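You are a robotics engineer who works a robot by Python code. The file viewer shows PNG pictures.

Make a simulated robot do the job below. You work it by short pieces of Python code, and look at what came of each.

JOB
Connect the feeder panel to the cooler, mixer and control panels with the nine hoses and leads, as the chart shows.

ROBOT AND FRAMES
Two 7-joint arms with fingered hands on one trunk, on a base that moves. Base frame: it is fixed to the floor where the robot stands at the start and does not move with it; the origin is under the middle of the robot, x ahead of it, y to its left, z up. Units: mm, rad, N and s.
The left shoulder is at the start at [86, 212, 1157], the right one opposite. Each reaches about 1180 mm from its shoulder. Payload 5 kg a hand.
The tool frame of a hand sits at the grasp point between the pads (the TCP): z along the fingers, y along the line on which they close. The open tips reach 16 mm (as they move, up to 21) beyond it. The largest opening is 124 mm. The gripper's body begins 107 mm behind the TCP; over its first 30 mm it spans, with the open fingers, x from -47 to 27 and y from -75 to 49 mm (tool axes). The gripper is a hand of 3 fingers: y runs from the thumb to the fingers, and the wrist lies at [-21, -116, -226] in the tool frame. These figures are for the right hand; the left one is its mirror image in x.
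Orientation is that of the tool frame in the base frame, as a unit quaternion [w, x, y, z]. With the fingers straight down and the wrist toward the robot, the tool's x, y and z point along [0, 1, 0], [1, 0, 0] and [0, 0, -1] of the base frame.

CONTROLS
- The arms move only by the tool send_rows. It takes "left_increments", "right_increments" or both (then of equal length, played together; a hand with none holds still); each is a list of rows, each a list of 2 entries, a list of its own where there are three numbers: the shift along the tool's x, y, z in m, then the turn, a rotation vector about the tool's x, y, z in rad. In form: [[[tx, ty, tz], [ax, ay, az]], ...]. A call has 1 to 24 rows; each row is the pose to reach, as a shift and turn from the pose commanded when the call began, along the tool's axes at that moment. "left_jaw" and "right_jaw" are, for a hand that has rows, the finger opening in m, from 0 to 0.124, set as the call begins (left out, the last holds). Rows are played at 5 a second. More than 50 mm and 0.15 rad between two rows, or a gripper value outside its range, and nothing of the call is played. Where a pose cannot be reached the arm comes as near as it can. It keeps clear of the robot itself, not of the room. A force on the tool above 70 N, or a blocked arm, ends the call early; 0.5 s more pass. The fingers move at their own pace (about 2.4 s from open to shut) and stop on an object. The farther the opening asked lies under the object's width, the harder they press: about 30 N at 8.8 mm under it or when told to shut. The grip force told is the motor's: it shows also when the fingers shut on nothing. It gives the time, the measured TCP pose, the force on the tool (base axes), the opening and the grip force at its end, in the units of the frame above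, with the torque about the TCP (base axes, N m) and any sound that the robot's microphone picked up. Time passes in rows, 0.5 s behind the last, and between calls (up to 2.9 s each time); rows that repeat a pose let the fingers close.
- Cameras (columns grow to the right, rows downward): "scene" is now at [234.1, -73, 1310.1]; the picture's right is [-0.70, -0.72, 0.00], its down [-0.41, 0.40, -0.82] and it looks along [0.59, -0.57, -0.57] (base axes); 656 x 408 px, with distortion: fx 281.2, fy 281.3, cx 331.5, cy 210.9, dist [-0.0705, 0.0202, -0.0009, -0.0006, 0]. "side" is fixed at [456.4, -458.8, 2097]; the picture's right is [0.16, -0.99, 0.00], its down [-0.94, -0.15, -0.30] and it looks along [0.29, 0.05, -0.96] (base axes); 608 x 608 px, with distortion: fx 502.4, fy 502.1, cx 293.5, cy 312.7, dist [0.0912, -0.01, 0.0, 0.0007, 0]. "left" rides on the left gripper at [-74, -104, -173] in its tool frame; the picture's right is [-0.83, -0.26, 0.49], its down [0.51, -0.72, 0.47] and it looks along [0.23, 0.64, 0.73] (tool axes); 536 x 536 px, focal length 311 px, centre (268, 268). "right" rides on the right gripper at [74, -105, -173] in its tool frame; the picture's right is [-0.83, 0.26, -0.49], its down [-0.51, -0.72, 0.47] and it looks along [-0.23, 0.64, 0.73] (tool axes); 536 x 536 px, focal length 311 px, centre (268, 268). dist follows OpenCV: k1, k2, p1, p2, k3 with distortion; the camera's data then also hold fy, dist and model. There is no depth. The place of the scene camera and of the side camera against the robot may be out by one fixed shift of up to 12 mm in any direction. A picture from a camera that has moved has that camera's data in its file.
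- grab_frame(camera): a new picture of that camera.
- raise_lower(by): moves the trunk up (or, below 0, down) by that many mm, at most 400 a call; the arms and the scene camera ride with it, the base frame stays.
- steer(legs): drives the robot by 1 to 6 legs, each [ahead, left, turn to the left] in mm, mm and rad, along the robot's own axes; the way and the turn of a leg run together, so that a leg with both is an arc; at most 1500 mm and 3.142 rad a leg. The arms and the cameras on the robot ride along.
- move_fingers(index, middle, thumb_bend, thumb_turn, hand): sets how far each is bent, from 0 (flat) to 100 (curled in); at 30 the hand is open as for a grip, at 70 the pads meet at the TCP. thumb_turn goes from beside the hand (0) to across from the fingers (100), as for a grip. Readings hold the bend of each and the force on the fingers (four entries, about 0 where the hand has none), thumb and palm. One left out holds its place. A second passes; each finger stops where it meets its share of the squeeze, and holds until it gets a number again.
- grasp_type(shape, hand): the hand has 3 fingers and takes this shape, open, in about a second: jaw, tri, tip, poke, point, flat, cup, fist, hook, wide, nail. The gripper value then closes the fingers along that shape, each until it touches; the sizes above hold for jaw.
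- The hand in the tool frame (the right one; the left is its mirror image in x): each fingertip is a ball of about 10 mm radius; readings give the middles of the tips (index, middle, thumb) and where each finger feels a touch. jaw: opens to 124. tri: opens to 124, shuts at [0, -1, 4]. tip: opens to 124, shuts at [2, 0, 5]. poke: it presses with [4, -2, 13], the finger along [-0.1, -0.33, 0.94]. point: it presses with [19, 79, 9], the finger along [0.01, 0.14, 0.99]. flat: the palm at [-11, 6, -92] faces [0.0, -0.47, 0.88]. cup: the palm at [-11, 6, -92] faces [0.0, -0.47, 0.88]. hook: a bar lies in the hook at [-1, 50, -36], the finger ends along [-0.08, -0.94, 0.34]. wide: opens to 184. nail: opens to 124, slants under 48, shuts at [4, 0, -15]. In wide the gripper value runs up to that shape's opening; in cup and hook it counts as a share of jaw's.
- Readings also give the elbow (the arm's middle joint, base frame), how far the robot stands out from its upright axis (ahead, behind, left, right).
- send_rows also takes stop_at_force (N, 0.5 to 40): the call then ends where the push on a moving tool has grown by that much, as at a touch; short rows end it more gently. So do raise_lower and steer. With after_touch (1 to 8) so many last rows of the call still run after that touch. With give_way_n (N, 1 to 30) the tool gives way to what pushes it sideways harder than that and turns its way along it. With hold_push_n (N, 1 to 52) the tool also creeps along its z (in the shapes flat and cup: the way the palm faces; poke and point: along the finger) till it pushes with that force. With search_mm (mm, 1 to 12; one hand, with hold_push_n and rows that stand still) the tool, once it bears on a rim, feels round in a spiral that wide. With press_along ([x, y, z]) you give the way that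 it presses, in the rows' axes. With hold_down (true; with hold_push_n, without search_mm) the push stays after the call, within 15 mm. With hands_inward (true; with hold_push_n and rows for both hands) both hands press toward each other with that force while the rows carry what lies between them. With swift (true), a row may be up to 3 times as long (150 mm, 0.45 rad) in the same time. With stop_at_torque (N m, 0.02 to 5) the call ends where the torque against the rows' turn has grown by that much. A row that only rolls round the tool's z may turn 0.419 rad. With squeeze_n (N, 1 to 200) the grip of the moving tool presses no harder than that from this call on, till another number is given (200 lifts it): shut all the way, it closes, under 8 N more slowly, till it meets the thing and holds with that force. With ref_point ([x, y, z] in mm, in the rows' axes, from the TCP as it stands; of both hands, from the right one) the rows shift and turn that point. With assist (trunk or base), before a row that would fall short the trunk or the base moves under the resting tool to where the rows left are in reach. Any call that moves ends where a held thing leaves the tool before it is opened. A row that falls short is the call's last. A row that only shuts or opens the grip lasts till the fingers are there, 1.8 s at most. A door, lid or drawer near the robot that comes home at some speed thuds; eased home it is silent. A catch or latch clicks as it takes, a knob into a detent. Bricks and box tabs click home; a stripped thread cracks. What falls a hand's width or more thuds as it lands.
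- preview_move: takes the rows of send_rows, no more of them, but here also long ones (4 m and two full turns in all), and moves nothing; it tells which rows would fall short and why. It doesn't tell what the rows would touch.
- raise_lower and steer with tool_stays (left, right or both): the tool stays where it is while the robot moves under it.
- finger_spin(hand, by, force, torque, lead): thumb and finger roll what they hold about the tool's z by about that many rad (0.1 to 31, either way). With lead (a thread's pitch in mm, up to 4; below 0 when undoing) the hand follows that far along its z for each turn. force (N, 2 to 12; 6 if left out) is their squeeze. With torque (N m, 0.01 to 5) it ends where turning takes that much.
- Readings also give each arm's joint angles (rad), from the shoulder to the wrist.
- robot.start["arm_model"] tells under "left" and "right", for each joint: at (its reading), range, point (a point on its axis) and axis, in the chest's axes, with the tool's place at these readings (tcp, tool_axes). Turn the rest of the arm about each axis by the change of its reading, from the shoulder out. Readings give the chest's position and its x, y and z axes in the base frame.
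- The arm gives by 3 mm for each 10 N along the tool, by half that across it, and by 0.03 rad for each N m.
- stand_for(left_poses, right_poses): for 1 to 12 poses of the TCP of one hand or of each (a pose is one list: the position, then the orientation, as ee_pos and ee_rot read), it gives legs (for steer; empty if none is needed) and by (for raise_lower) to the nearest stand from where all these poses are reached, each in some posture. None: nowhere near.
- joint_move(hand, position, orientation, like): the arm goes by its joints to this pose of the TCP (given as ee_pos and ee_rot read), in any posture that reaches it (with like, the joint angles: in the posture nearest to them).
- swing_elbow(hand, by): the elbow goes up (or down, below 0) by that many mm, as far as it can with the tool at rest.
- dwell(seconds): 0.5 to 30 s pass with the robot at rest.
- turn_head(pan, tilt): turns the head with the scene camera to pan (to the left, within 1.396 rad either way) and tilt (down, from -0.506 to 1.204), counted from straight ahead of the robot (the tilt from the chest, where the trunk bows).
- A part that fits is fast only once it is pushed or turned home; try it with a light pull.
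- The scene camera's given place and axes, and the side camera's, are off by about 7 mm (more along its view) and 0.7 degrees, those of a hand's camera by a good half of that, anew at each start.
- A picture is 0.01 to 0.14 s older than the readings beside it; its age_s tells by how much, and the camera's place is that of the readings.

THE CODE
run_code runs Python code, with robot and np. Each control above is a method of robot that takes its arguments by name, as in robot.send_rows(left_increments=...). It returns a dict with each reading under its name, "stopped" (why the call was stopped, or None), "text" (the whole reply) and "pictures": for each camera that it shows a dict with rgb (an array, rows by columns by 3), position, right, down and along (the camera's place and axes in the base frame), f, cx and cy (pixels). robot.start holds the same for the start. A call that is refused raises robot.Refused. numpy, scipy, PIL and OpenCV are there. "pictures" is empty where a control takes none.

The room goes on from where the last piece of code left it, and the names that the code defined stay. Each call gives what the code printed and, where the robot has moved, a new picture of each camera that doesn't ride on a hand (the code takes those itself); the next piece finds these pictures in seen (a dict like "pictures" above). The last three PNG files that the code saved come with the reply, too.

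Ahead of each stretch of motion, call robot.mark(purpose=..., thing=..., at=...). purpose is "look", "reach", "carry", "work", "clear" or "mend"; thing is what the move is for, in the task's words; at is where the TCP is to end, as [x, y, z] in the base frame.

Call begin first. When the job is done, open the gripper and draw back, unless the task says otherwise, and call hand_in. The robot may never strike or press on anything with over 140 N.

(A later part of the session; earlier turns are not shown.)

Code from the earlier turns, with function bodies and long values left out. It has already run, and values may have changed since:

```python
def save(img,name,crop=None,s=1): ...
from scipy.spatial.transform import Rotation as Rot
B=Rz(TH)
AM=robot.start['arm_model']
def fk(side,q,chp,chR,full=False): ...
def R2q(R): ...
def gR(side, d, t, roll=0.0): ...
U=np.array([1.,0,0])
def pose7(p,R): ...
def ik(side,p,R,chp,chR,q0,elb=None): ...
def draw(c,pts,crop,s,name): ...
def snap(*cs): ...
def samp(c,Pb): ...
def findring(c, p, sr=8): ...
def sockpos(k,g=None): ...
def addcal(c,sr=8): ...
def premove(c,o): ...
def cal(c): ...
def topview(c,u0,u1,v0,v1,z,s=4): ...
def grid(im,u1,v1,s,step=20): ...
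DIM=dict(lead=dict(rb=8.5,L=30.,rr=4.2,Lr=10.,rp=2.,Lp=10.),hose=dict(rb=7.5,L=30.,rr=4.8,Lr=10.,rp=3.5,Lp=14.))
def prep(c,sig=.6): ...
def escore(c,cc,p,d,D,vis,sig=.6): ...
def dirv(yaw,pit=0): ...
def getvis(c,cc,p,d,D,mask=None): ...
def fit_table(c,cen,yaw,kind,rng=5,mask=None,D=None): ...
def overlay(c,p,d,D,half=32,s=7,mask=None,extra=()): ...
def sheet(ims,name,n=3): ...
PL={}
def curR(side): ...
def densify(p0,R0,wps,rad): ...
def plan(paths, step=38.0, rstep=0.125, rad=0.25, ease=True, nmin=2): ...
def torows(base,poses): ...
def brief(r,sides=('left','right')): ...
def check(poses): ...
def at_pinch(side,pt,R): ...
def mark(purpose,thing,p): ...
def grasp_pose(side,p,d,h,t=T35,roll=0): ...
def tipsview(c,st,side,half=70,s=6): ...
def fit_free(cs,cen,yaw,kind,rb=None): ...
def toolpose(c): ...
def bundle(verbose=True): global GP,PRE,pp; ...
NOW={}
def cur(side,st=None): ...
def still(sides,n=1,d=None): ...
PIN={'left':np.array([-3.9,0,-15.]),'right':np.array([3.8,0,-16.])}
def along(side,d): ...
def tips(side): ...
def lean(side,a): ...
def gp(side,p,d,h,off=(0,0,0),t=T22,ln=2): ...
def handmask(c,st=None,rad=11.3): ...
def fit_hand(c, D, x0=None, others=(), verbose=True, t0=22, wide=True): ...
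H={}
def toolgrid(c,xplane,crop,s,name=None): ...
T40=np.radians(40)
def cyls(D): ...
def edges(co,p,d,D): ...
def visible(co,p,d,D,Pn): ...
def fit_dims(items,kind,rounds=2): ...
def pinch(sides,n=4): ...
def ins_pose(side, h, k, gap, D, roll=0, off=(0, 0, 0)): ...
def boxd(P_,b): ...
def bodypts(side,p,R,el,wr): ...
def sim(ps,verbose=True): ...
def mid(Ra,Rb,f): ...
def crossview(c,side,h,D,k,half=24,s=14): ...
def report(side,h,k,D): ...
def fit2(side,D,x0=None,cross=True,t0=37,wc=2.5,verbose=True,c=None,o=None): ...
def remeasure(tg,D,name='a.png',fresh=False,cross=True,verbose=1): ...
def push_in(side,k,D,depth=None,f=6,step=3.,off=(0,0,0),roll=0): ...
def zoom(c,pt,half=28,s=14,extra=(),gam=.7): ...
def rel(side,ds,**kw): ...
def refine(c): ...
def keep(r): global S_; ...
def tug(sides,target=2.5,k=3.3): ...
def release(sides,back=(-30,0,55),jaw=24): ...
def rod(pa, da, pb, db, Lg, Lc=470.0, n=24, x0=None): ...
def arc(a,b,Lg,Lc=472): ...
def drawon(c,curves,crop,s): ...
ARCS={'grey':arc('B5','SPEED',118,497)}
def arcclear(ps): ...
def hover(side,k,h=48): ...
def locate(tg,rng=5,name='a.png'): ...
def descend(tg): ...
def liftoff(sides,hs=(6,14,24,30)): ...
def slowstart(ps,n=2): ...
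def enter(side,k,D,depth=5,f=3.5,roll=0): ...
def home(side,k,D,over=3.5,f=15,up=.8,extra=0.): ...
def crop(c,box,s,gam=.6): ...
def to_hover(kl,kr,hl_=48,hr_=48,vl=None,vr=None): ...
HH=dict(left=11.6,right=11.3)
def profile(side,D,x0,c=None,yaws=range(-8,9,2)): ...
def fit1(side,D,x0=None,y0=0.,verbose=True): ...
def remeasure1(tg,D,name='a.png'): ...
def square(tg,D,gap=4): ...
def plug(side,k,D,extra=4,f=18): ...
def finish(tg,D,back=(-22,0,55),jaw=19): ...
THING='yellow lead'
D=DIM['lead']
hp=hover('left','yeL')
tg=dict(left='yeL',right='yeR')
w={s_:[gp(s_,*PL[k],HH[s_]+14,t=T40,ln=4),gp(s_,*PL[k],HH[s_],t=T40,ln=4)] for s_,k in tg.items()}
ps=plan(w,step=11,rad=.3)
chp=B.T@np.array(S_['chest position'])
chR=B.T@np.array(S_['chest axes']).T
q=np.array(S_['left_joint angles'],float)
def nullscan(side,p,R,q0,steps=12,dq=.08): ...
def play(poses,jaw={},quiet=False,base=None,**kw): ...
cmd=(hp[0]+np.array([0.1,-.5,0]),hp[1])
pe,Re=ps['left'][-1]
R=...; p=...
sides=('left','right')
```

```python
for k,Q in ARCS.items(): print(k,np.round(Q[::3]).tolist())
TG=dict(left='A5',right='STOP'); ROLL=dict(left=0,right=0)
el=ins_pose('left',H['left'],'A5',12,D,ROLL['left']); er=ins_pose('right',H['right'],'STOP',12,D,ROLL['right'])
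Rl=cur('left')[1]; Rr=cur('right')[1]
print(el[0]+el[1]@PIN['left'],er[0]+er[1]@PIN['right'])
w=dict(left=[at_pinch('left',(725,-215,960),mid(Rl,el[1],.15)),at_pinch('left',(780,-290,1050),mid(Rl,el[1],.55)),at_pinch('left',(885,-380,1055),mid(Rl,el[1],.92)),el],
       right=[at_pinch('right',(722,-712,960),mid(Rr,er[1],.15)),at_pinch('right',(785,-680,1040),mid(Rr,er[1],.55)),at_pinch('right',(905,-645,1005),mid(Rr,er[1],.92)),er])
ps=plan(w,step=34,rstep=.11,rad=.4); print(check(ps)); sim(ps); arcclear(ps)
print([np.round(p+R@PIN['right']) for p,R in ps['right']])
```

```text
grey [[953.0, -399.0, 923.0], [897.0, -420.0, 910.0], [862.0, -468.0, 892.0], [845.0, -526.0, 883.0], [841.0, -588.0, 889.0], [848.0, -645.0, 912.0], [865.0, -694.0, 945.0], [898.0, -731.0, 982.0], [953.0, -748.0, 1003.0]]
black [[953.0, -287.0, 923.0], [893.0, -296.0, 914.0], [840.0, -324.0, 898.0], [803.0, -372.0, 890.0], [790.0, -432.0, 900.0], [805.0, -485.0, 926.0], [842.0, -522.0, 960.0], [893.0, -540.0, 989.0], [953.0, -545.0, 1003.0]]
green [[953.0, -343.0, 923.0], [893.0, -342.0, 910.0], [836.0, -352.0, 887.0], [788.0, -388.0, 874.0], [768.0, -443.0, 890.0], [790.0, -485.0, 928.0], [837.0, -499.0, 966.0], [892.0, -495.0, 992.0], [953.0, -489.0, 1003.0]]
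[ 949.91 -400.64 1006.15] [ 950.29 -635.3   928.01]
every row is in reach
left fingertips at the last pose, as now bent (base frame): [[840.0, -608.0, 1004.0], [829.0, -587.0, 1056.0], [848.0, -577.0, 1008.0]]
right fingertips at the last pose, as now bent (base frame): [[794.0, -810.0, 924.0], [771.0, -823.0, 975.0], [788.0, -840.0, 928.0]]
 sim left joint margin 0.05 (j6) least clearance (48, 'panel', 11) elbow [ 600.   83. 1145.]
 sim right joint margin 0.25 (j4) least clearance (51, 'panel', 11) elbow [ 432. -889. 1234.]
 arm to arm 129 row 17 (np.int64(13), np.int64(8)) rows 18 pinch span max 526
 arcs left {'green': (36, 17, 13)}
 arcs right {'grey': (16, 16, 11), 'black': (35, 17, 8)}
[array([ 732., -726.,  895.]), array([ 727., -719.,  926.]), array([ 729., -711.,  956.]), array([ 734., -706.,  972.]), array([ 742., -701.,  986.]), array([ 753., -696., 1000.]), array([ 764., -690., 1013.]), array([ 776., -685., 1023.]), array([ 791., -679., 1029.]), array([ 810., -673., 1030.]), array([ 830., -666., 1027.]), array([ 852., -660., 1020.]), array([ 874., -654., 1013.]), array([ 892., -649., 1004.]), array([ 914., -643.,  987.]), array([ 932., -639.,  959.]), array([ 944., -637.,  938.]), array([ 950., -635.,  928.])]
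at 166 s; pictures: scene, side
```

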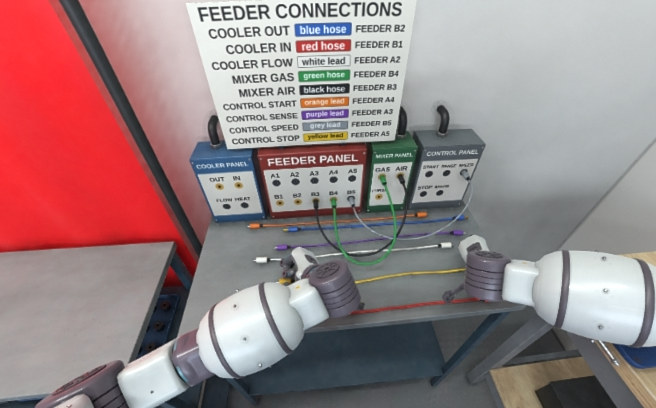

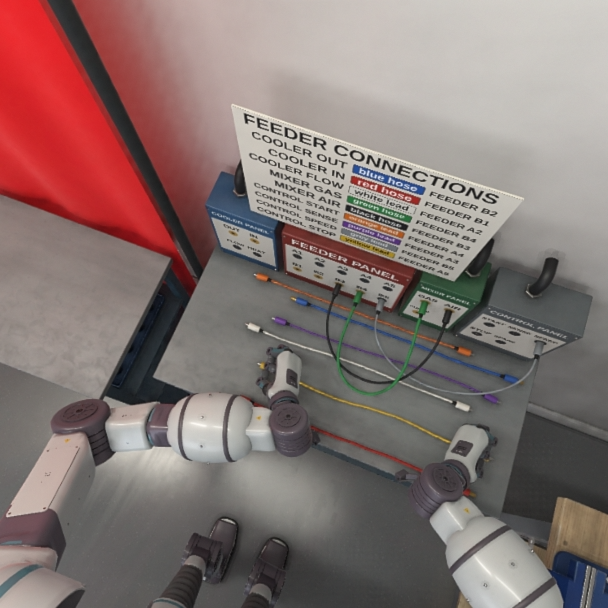

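```python
mark('carry',THING,er[0])
r=play(slowstart(ps),jaw=dict(left=0,right=0),squeeze_n=200)
remeasure(TG,D); save(np.hstack([NOW['left']['rgb'],NOW['right']['rgb']]),'c.png')
```

```text
t 170.6 stopped None {}
  >> left joints allow a turn about the tool's z of: [3.142, -3.665]
  >> right joints allow a turn about the tool's z of: [6.283, -3.316]
  left pinch [ 953.1  -399.14 1005.6 ] F [0.56 0.23 0.1 ] gap 6.7 grip 13.6 ff [16.9, 0.0, 0.0, 0.1, 16.5, 0.1] elb [ 595.   80. 1141.] q [ 1.26  0.36 -1.18  1.54  0.96 -0.86 -0.73]
  right pinch [ 948.95 -634.43  928.39] F [-0.02  0.1  -1.1 ] gap 7.1 grip 13.2 ff [11.2, 0.0, 0.0, 0.1, 10.8, 0.0] elb [ 431. -890. 1228.] q [ 1.23  1.08 -1.32  1.48  2.03 -0.55 -1.84]
left s at pinch -19.3 y -0.1 below 3.7 slant 37.5 yaw 0.0 shift [0.77 0.15]
  left A5 tip-socket [-9.7   1.6  -2.05] yaw -1.0 pitch -1.2
right s at pinch -18.0 y 0.1 below 3.9 slant 38.0 yaw -1.1 shift [-0.03 -0.26]
  right STOP tip-socket [-14.59  -0.93   1.28] yaw -2.0 pitch 2.1
at 171 s; pictures: scene, side, a.png, c.png
```

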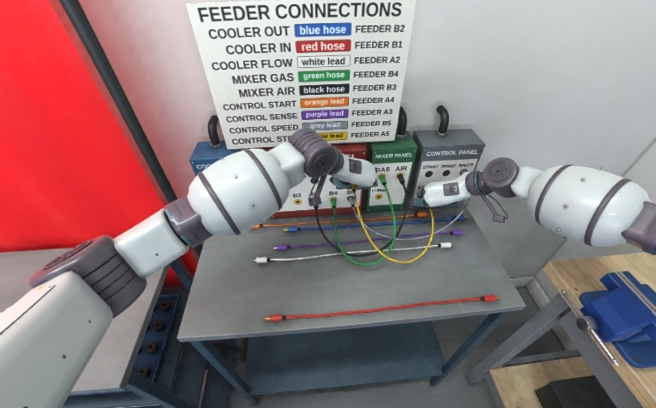

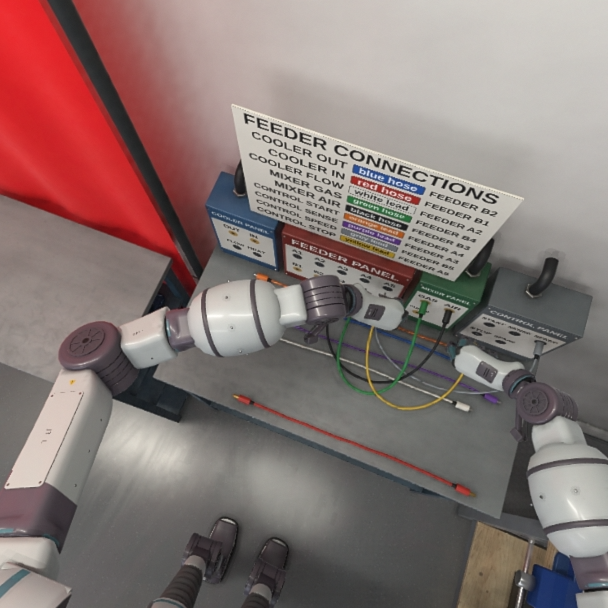

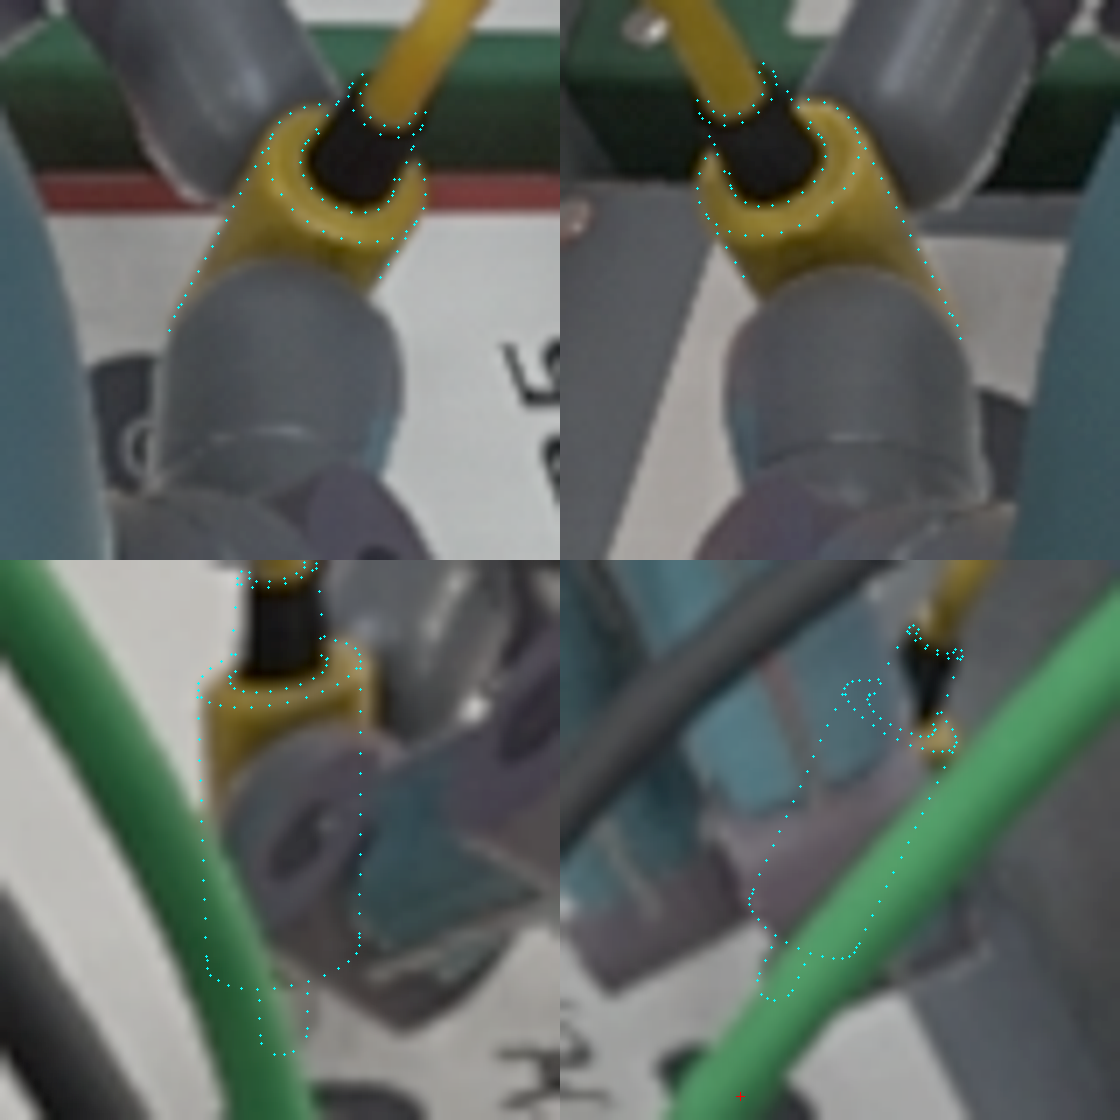

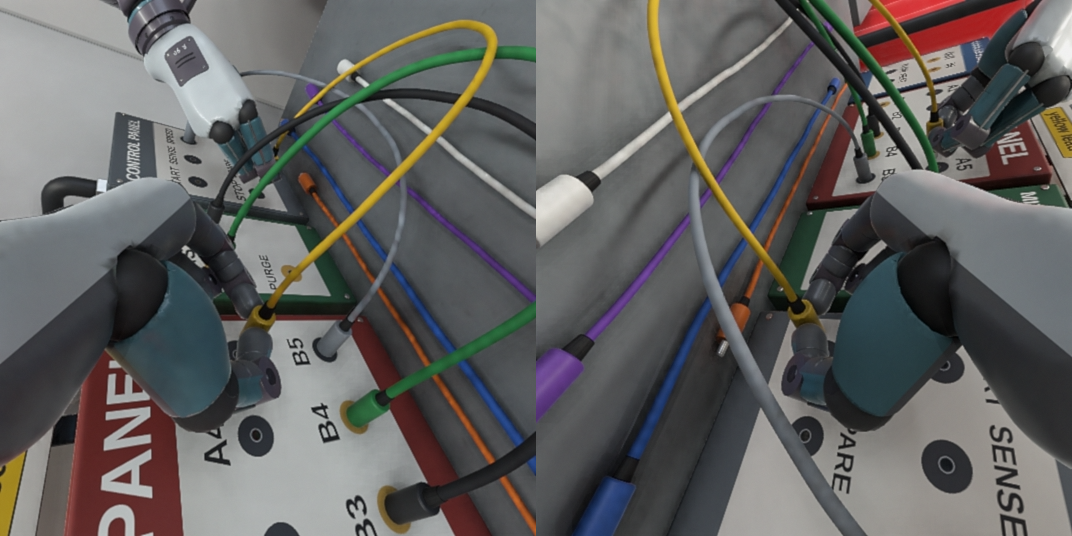

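```python
remeasure1(TG,D)
```

```text
left s at pinch -19.7 y 0.2 below 4.0 slant 37.5 yaw 0.2 +- 1.2
  left A5 tip-socket [-9.32  1.24 -2.28] yaw -1.1 pitch -1.2
right s at pinch -18.1 y 0.3 below 4.2 slant 38.4 yaw -0.6 +- 1.3
  right STOP tip-socket [-14.46  -0.4    0.83] yaw -1.4 pitch 1.7
at 171 s; pictures: a.png
```

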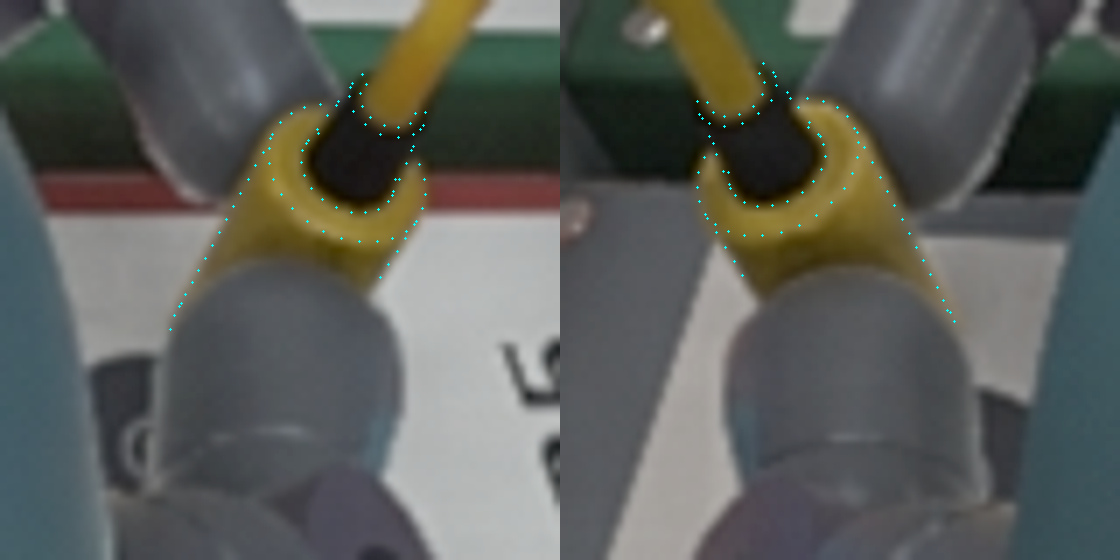

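```python
ok1=plug('right','STOP',D); print('STOP',ok1)
if ok1:
    ok2=plug('left','A5',D); print('A5',ok2)
```

```text
t 172.5 stopped None {}
  >> right joints allow a turn about the tool's z of: [2.094, -3.142]
  right pinch [ 967.36 -634.71  926.92] F [-2.7   1.56 -1.1 ] gap 7.4 grip 23.5 ff [15.9, 0.0, 0.0, 0.0, 15.0, 0.0] elb [ 450. -875. 1220.] q [ 1.25  1.02 -1.3   1.39  2.04 -0.63 -1.87]
  right STOP tip-socket [ 3.84  0.05 -1.52] yaw 0.1 pitch -0.0
t 173.9 stopped None {'heard': 'snap'}
  >> right joints allow a turn about the tool's z of: [6.283, -3.316]
  >> heard: snap
  right pinch [ 977.25 -634.19  928.9 ] F [-8.87  0.3  -1.4 ] gap 6.4 grip 30.2 ff [26.8, 0.1, 0.0, 0.0, 28.5, 0.0] elb [ 449. -877. 1220.] q [ 1.24  1.02 -1.3   1.4   2.06 -0.57 -1.94]
  right STOP tip-socket [14.04  0.57  2.46] yaw 0.2 pitch 3.8
STOP True
t 175.6 stopped None {}
  >> left joints allow a turn about the tool's z of: [2.967, -3.84]
  left pinch [ 965.94 -401.36 1007.05] F [-2.72  1.65 -0.9 ] gap 7.3 grip 18.1 ff [11.6, 0.0, 0.0, 0.1, 12.6, 0.1] elb [ 606.   71. 1145.] q [ 1.28  0.34 -1.19  1.51  0.94 -0.85 -0.72]
  left A5 tip-socket [ 3.56 -0.31 -0.38] yaw 0.1 pitch -0.3
t 177.0 stopped None {'heard': 'snap'}
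  >> left joints allow a turn about the tool's z of: [3.142, -4.014]
  >> heard: snap
  left pinch [ 975.18 -402.08 1008.17] F [-9.57  0.66 -2.1 ] gap 5.6 grip 30.1 ff [27.9, 0.0, 0.0, 0.1, 29.1, 0.1] elb [ 600.   73. 1141.] q [ 1.27  0.34 -1.2   1.51  0.87 -0.81 -0.72]
  left A5 tip-socket [13.06 -0.97  2.93] yaw 0.2 pitch 3.7
A5 True
at 177 s; pictures: scene, side
```

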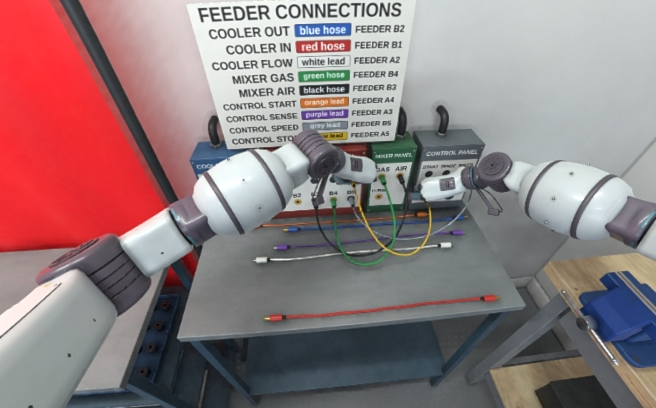

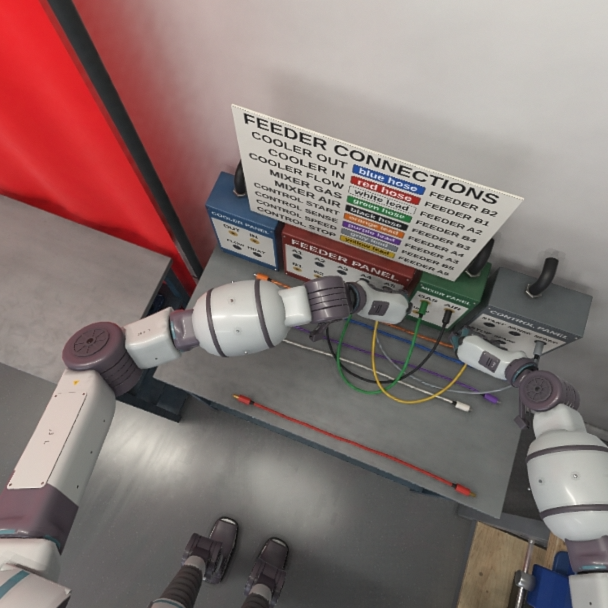

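```python
finish(TG,D)
save(np.hstack([NOW['left']['rgb'],NOW['right']['rgb']]),'c.png')
```

```text
t 178.4 stopped None {}
  >> left joints allow a turn about the tool's z of: [3.316, -4.014]
  >> right joints allow a turn about the tool's z of: [6.283, -3.316]
  left pinch [ 974.03 -401.   1007.03] F [2.34 2.87 1.3 ] gap 5.4 grip 28.8 ff [15.2, 0.0, 0.0, 0.0, 17.3, 0.0] elb [ 600.   75. 1139.] q [ 1.27  0.35 -1.19  1.52  0.86 -0.81 -0.71]
  right pinch [ 975.36 -635.76  928.28] F [ 1.52 -0.38 -1.9 ] gap 5.5 grip 29.8 ff [23.9, 0.0, 0.1, 0.1, 23.8, 0.0] elb [ 446. -876. 1219.] q [ 1.23  1.03 -1.29  1.41  2.06 -0.57 -1.93]
  left A5 tip-socket [11.39  0.18  1.97] yaw -1.1 pitch 5.5
  right STOP tip-socket [12.75  0.58  1.56] yaw 2.2 pitch 4.2
stayed home True
{'left': 20.7, 'right': 20.4}
t 182.3 stopped None {}
  >> left joints allow a turn about the tool's z of: [3.316, -3.491]
  >> right joints allow a turn about the tool's z of: [2.094, -3.316]
  left pinch [ 949.77 -401.37 1063.31] F [-0.18  0.37 -0.3 ] gap 19.6 grip 0.1 ff [0.0, 0.0, 0.1, 0.0, 0.1, 0.0] elb [ 610.   88. 1154.] q [ 1.31  0.37 -1.16  1.64  0.85 -0.91 -0.64]
  right pinch [ 951.9  -636.12  983.73] F [0.08 1.04 0.8 ] gap 20.6 grip 0.2 ff [0.1, 0.1, 0.0, 0.0, 0.0, 0.0] elb [ 422. -899. 1246.] q [ 1.27  1.11 -1.29  1.54  2.   -0.58 -1.81]
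at 182 s; pictures: scene, side, c.png
```

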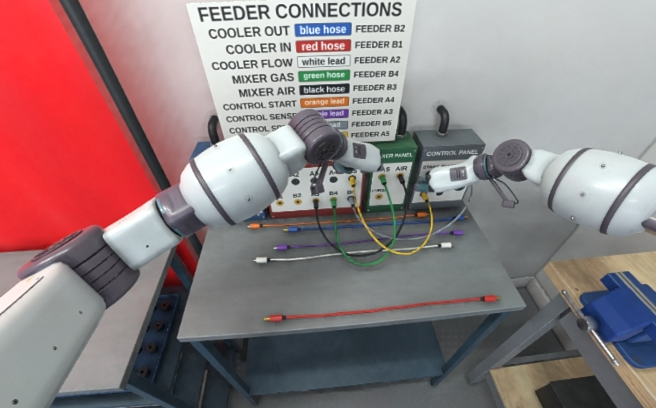

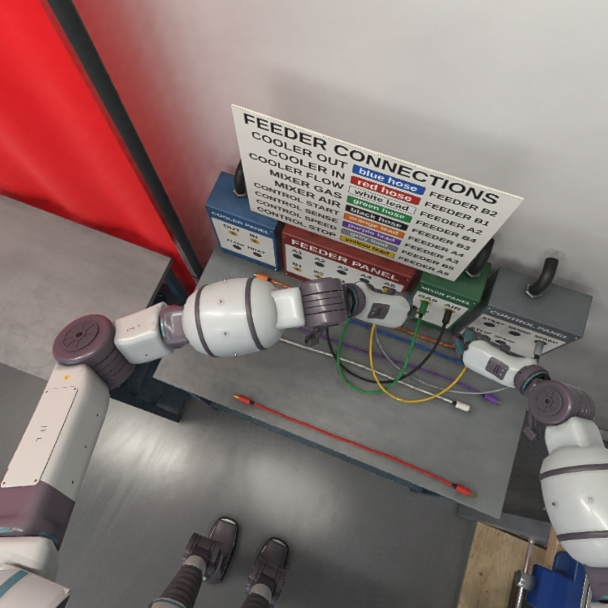

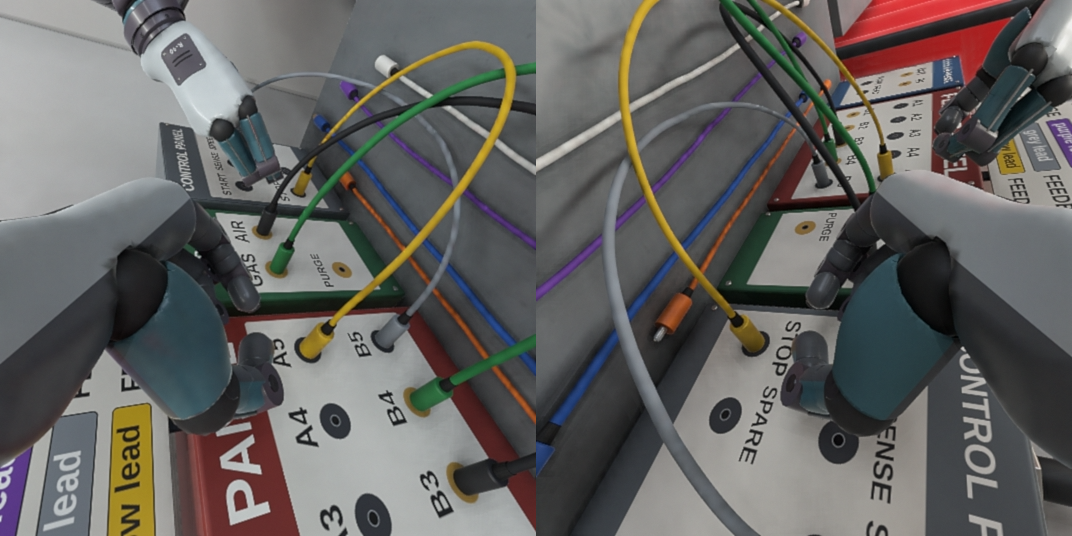

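```python
ARCS['yellow']=arc('A5','STOP',118,497); ARCS['grey']=arc('B5','SPEED',118,497); ARCS['black']=arc('B3','AIR',150,497)
cs=snap('scene','side')
cur_=[(Q,(255,0,255)) for Q in ARCS.values()]
save(drawon(cs['side'],cur_,(230,260,520,450),4.5),'a.png'); save(drawon(cs['scene'],cur_,(230,160,500,290),5),'b.png')
for k in('puL','orL','blL','whL'):
    p,d=PL[k]; print(k,p-15*d)
THING='purple lead'; D=DIM['lead']
hl=hover('left','puL'); p,R=cur('left')
w=dict(left=[at_pinch('left',(890,-290,1060),mid(R,hl[1],.4)),at_pinch('left',(872,-190,965),mid(R,hl[1],.93)),hl])
ps=plan(w,step=42,rstep=.13,rad=.4); print(check(ps)); sim(ps); arcclear(ps)
arcclear(dict(left=[gp('left',*PL['puL'],HH['left'],t=T40,ln=4)]))
```

```text
puL [ 869.86 -177.43  858.  ]
orL [963.54 -88.56 858.  ]
blL [ 938.45 -210.06  857.  ]
whL [ 827.75 -121.34  858.  ]
every row is in reach
left fingertips at the last pose, as now bent (base frame): [[831.0, -370.0, 897.0], [802.0, -378.0, 940.0], [792.0, -362.0, 897.0]]
 sim left joint margin 0.19 (j6) least clearance (64, 'panel', 11) elbow [ 506.   71. 1016.]
 arm to arm 141 row 0 (np.int64(13), np.int64(8)) rows 15 pinch span max 468
 arcs left {}
 arcs left {'black': (31, 0, 8)}
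at 182 s; pictures: scene, side, a.png, b.png
```

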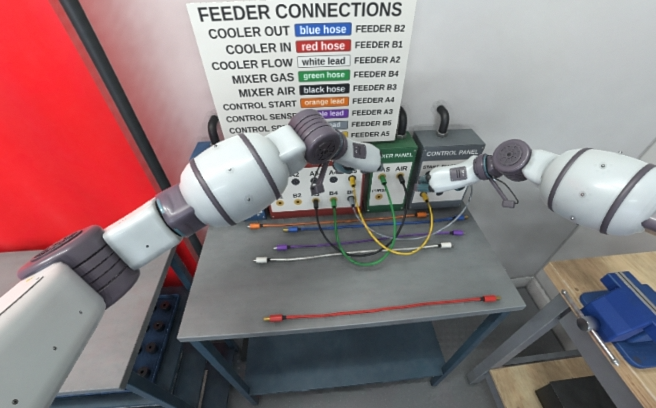

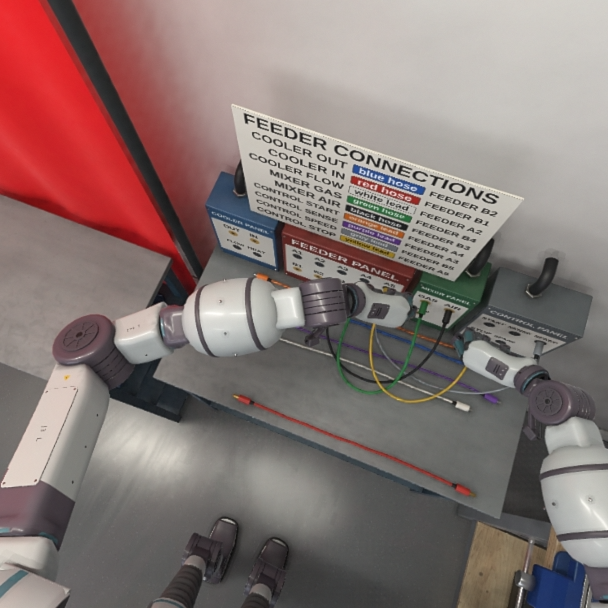

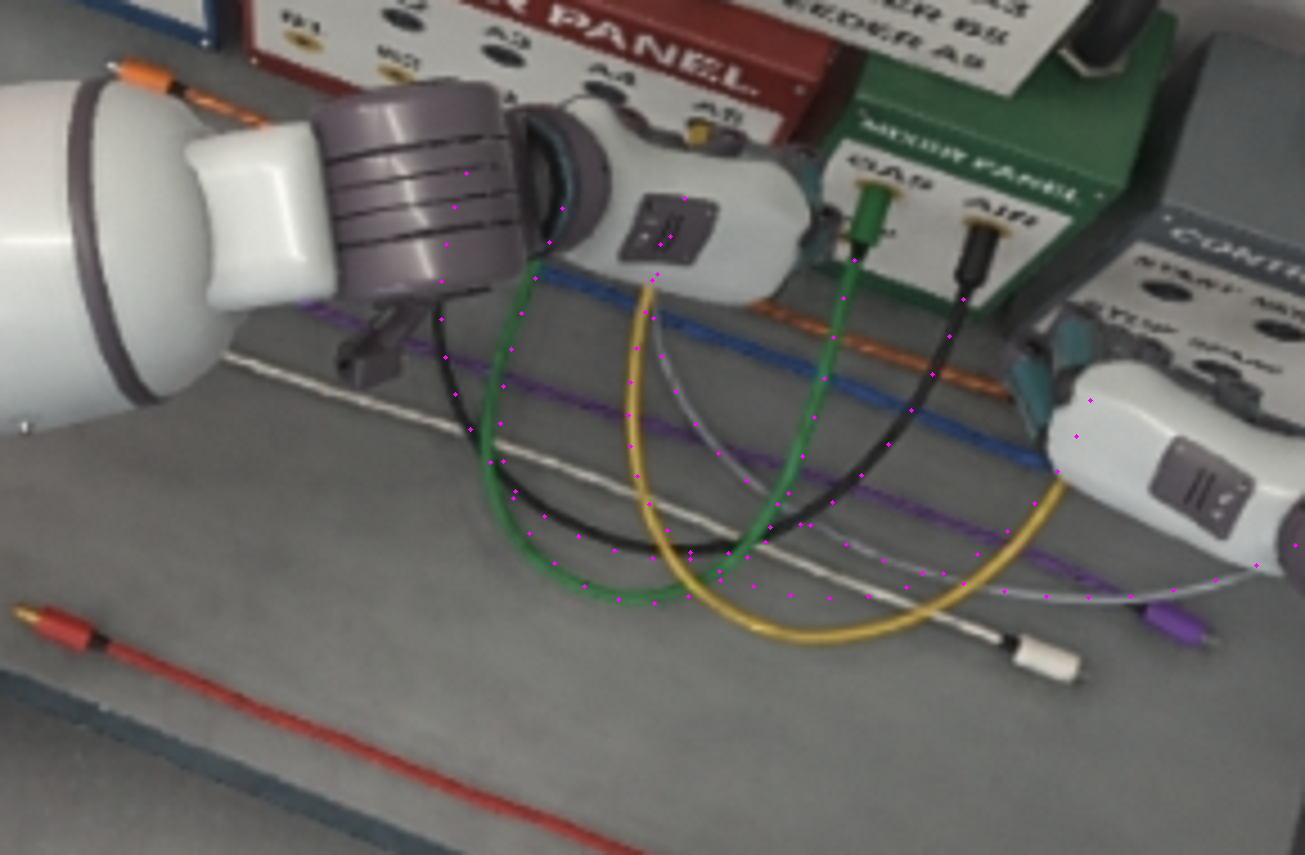

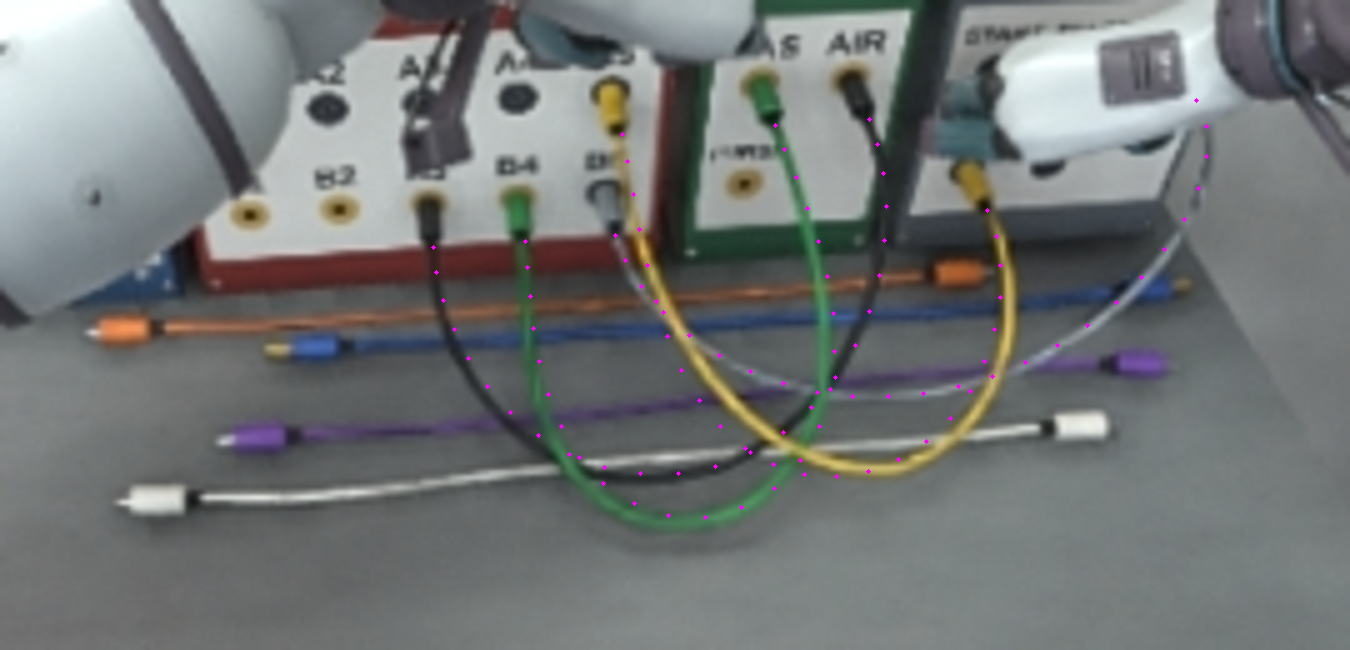

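```python
Q=ARCS['yellow'].copy(); Q[:,2]+=45*np.sin(np.linspace(0,np.pi,len(Q)))**2; ARCS['yellow']=Q; arcclear(ps)
mark('reach',THING,gp('left',*PL['puL'],HH['left'],t=T40,ln=4)[0])
r=play(ps,jaw=dict(left=22)); locate(dict(left='puL'))
c=NOW['left']; save(grid(topview(c,800,1000,-300,-40,857,4),1000,-40,4,20),'b.png')
```

```text
arcs left {}
t 185.8 stopped None {}
  >> left joints allow a turn about the tool's z of: [4.014, -1.745]
  left pinch [ 871.34 -186.82  898.07] F [-0.4 -0.5  0.1] gap 20.9 grip 0.0 ff [0.0, 0.0, 0.0, 0.0, 0.0, 0.0] elb [ 507.   66. 1015.] q [ 0.92  0.33 -1.07  1.69 -0.23 -1.8   0.62]
puL [ 868.22 -176.72  857.6 ] yaw 90.2 moved [-1.64  0.71] score 4.54
at 186 s; pictures: scene, side, a.png, b.png
```

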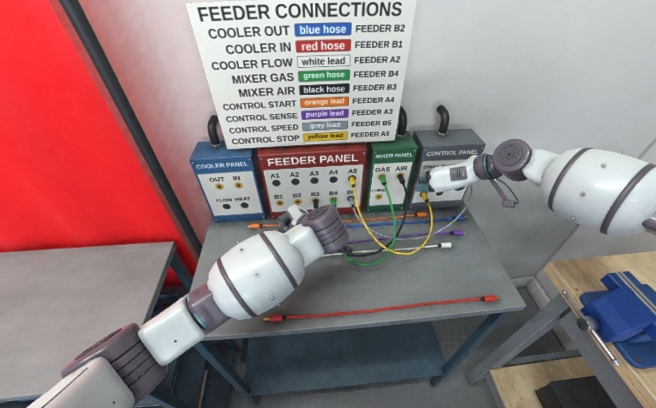

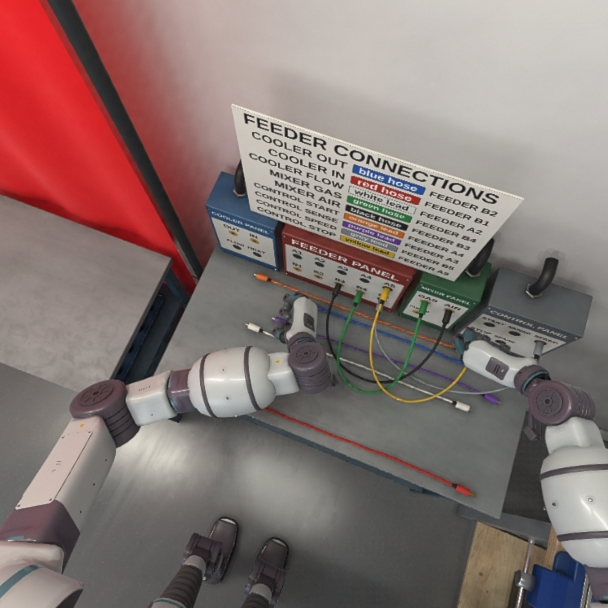

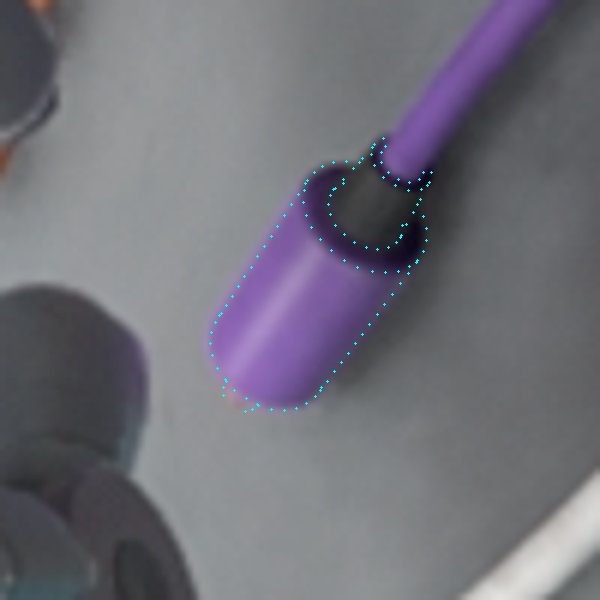

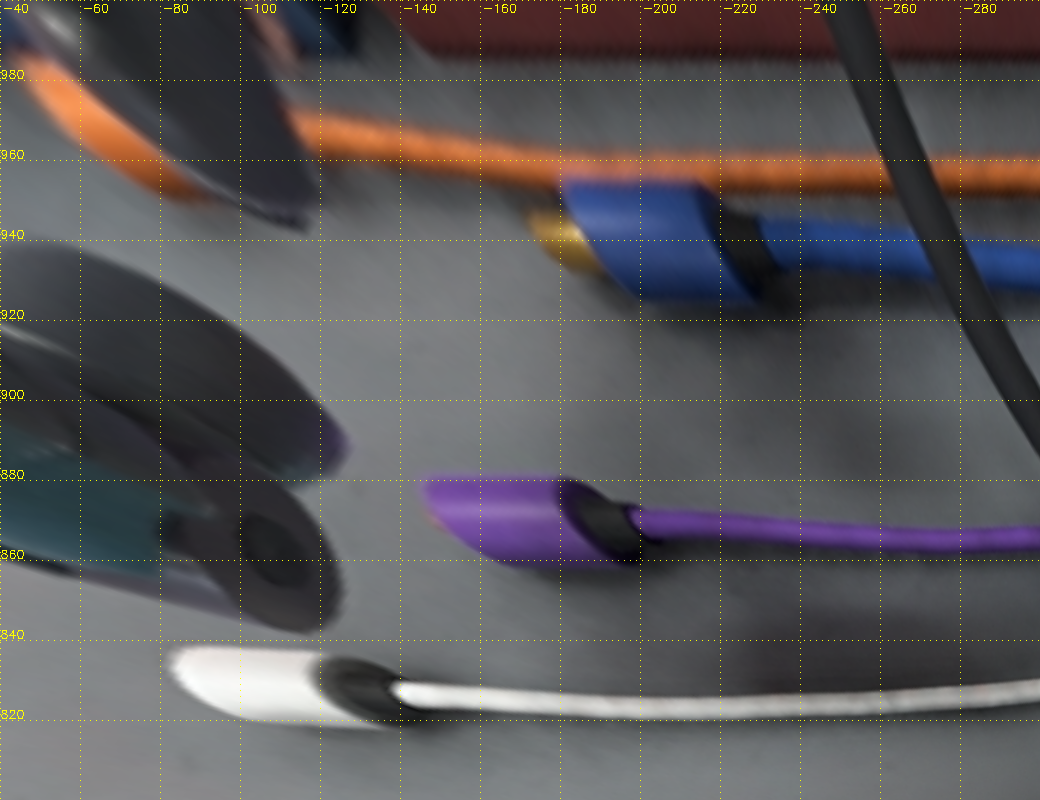

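```python
r=descend(dict(left='puL')); tips('left')
p,R=cur('left')
if (p+R@PIN['left'])[2]<864.5:
    pinch(('left',),3)
    if S_['left_finger_gap']>5:
        mark('carry',THING,(870,285,890))
        liftoff(('left',),(4,10,14)); H['left']=fit2('left',D,cross=False); save(H['left']['im'],'a.png')
```

```text
t 187.8 stopped None {}
  >> left joints allow a turn about the tool's z of: [4.014, -1.745]
  left pinch [ 868.21 -180.76  862.18] F [-0.41  0.01  1.8 ] gap 21.2 grip 0.0 ff [0.0, 0.0, 0.0, 0.1, 1.5, 0.0] elb [ 494.   65. 1007.] q [ 0.89  0.34 -1.09  1.65 -0.23 -1.76  0.66]
 tips left [array([ 889.1 , -180.74,  861.46]), array([ 846.52, -181.9 ,  862.95])] touch [None, None, array([ 854.04, -179.88,  850.55])]
t 188.7 stopped None {}
  >> left joints allow a turn about the tool's z of: [4.014, -1.745]
  left pinch [ 868.13 -180.91  861.84] F [-0.27 -0.16  3.5 ] gap 21.3 grip 0.2 ff [0.1, 0.0, 0.1, 0.0, 3.1, 0.0] elb [ 494.   65. 1007.] q [ 0.89  0.34 -1.09  1.65 -0.23 -1.76  0.66]
 tips left [array([ 889.03, -180.89,  861.11]), array([ 846.09, -180.74,  863.2 ])] touch [None, None, array([ 854.29, -179.66,  849.78])]
t 189.8 stopped None {}
  >> left joints allow a turn about the tool's z of: [4.014, -1.745]
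  left pinch [ 868.47 -180.67  862.1 ] F [ 1.64 -0.46  3.5 ] gap 9.9 grip 4.5 ff [7.3, 0.0, 0.0, 0.1, 3.5, 0.1] elb [ 494.   65. 1007.] q [ 0.89  0.34 -1.09  1.65 -0.23 -1.76  0.66]
 tips left [array([ 882.41, -181.17,  860.69]), array([ 851.42, -180.94,  863.85])] touch [array([ 876.11, -179.62,  855.85]), None, array([ 859.72, -180.51,  861.05])]
t 190.8 stopped None {}
  >> left joints allow a turn about the tool's z of: [4.014, -1.745]
  left pinch [ 868.58 -180.54  875.67] F [0.91 0.51 0.1 ] gap 8.3 grip 2.9 ff [3.5, 0.1, 0.1, 0.1, 3.5, 0.0] elb [ 495.   70. 1008.] q [ 0.9   0.34 -1.08  1.67 -0.23 -1.78  0.64]
left s at pinch -19.0 y 0.4 below 4.4 slant 36.3 yaw -2.0 shift [-0.02 -0.01]
at 191 s; pictures: scene, side, a.png
```

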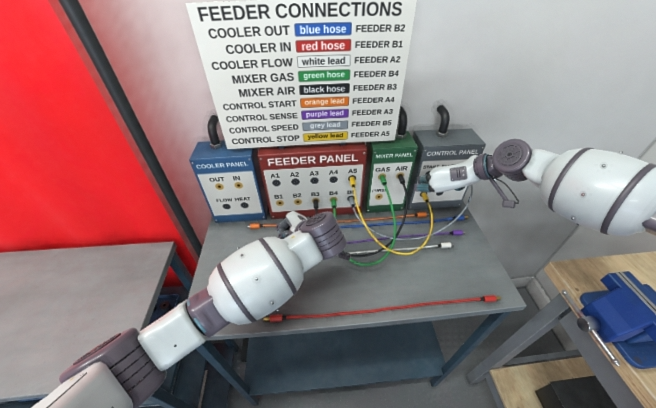

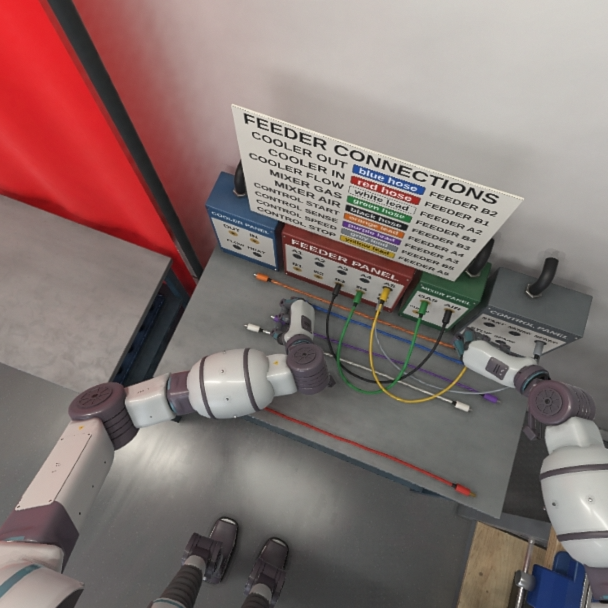

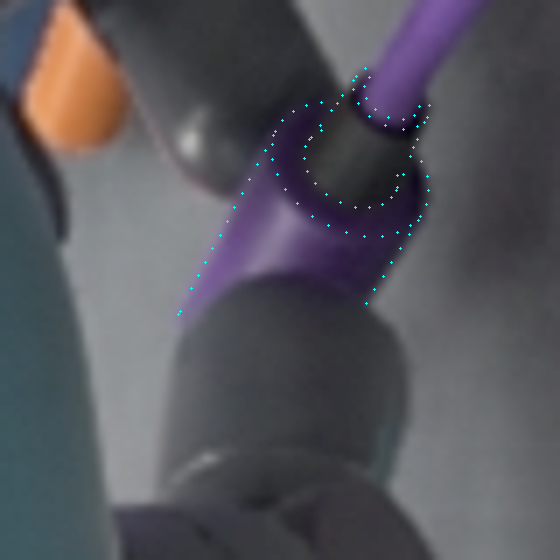

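```python
Rl=cur('left')[1]; Rr=cur('right')[1]
PL['puR']=(np.array([870,-271,857.6]),np.array([0,-1.,0])); hr=hover('right','puR',52)
w=dict(left=[at_pinch('left',(870,-30,888),Rl),at_pinch('left',(870,130,890),Rl),at_pinch('left',(870,260,890),Rl),at_pinch('left',(870,287,890),Rl)],
       right=[at_pinch('right',(905,-615,1075),mid(Rr,hr[1],.12)),at_pinch('right',(875,-410,1075),mid(Rr,hr[1],.6)),at_pinch('right',(870,-255,990),mid(Rr,hr[1],.97)),hr])
ps=plan(w,step=38,rstep=.13,rad=.4); print(check(ps)); sim(ps); arcclear(ps)
arcclear(dict(right=[gp('right',*PL['puR'],HH['right'],t=T40,ln=4)]))
print([np.round(p+R@PIN['left'])[1] for p,R in ps['left']])
```

```text
every row is in reach
left fingertips at the last pose, as now bent (base frame): [[924.0, 90.0, 888.0], [901.0, 76.0, 938.0], [894.0, 97.0, 891.0]]
right fingertips at the last pose, as now bent (base frame): [[817.0, -435.0, 901.0], [792.0, -415.0, 942.0], [776.0, -427.0, 902.0]]
 sim left joint margin 0.24 (j6) least clearance (40, 'pole', 8) elbow [ 343.  340. 1143.]
 sim right joint margin 0.05 (j6) least clearance (59, 'panel', 11) elbow [ 598. -553. 1094.]
 arm to arm 162 row 15 (np.int64(5), np.int64(9)) rows 19 pinch span max 601
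 arcs left {}
 arcs right {'black': (31, 18, 14)}
 arcs right {'black': (35, 0, 14)}
[np.float64(-159.0), np.float64(-123.0), np.float64(-86.0), np.float64(-51.0), np.float64(-18.0), np.float64(7.0), np.float64(33.0), np.float64(59.0), np.float64(85.0), np.float64(110.0), np.float64(135.0), np.float64(163.0), np.float64(191.0), np.float64(217.0), np.float64(240.0), np.float64(260.0), np.float64(275.0), np.float64(283.0), np.float64(287.0)]
at 191 s; pictures: scene, side
```

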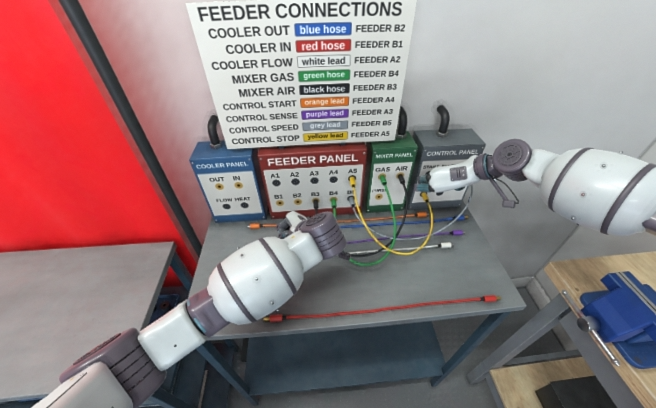

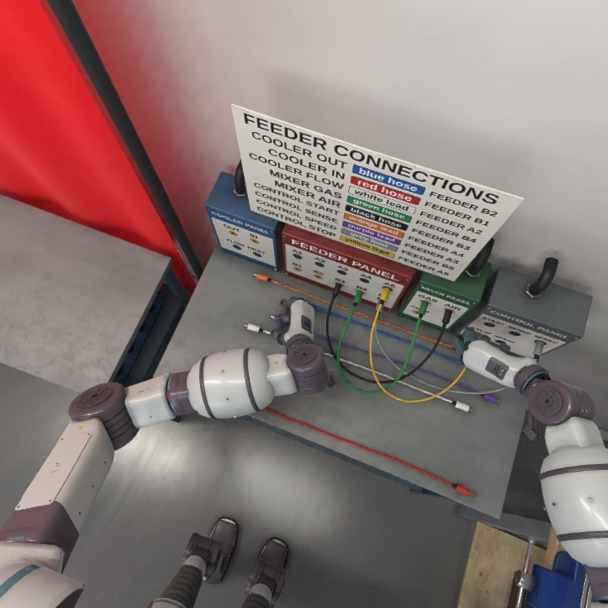

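```python
mark('carry',THING,ps['left'][-1][0])
ps2=slowstart(ps,1); ps2['left'][0]=(cur('left')[0]+np.array([0,4,3]),Rl); ps2['right'][0]=(cur('right')[0]+np.array([-3,0,6]),Rr)
r=play(ps2,jaw=dict(left=0,right=23),squeeze_n=200)
c=NOW['right']; save(grid(topview(c,800,1000,-330,-140,857,4),1000,-140,4,20),'b.png')
save(np.hstack([NOW['left']['rgb'],NOW['right']['rgb']]),'c.png')
```

```text
t 195.3 stopped None {}
  >> left joints allow a turn about the tool's z of: [3.665, -3.316]
  >> right joints allow a turn about the tool's z of: [0.175, -2.967]
  left pinch [869.6  286.89 888.07] F [ 0.26 -0.25  0.1 ] gap 7.1 grip 13.3 ff [11.4, 0.0, 0.1, 0.0, 11.2, 0.1] elb [ 341.  339. 1142.] q [ 0.74  1.04 -0.81  1.68  0.12 -1.15  0.56]
  right pinch [ 870.89 -249.47  899.57] F [-0.72 -1.39  0.2 ] gap 23.5 grip 0.1 ff [0.0, 0.0, 0.0, 0.0, 0.0, 0.1] elb [ 593. -547. 1085.] q [ 1.17  0.21 -1.39  1.54  0.03 -1.9   0.89]
at 195 s; pictures: scene, side, b.png, c.png
```

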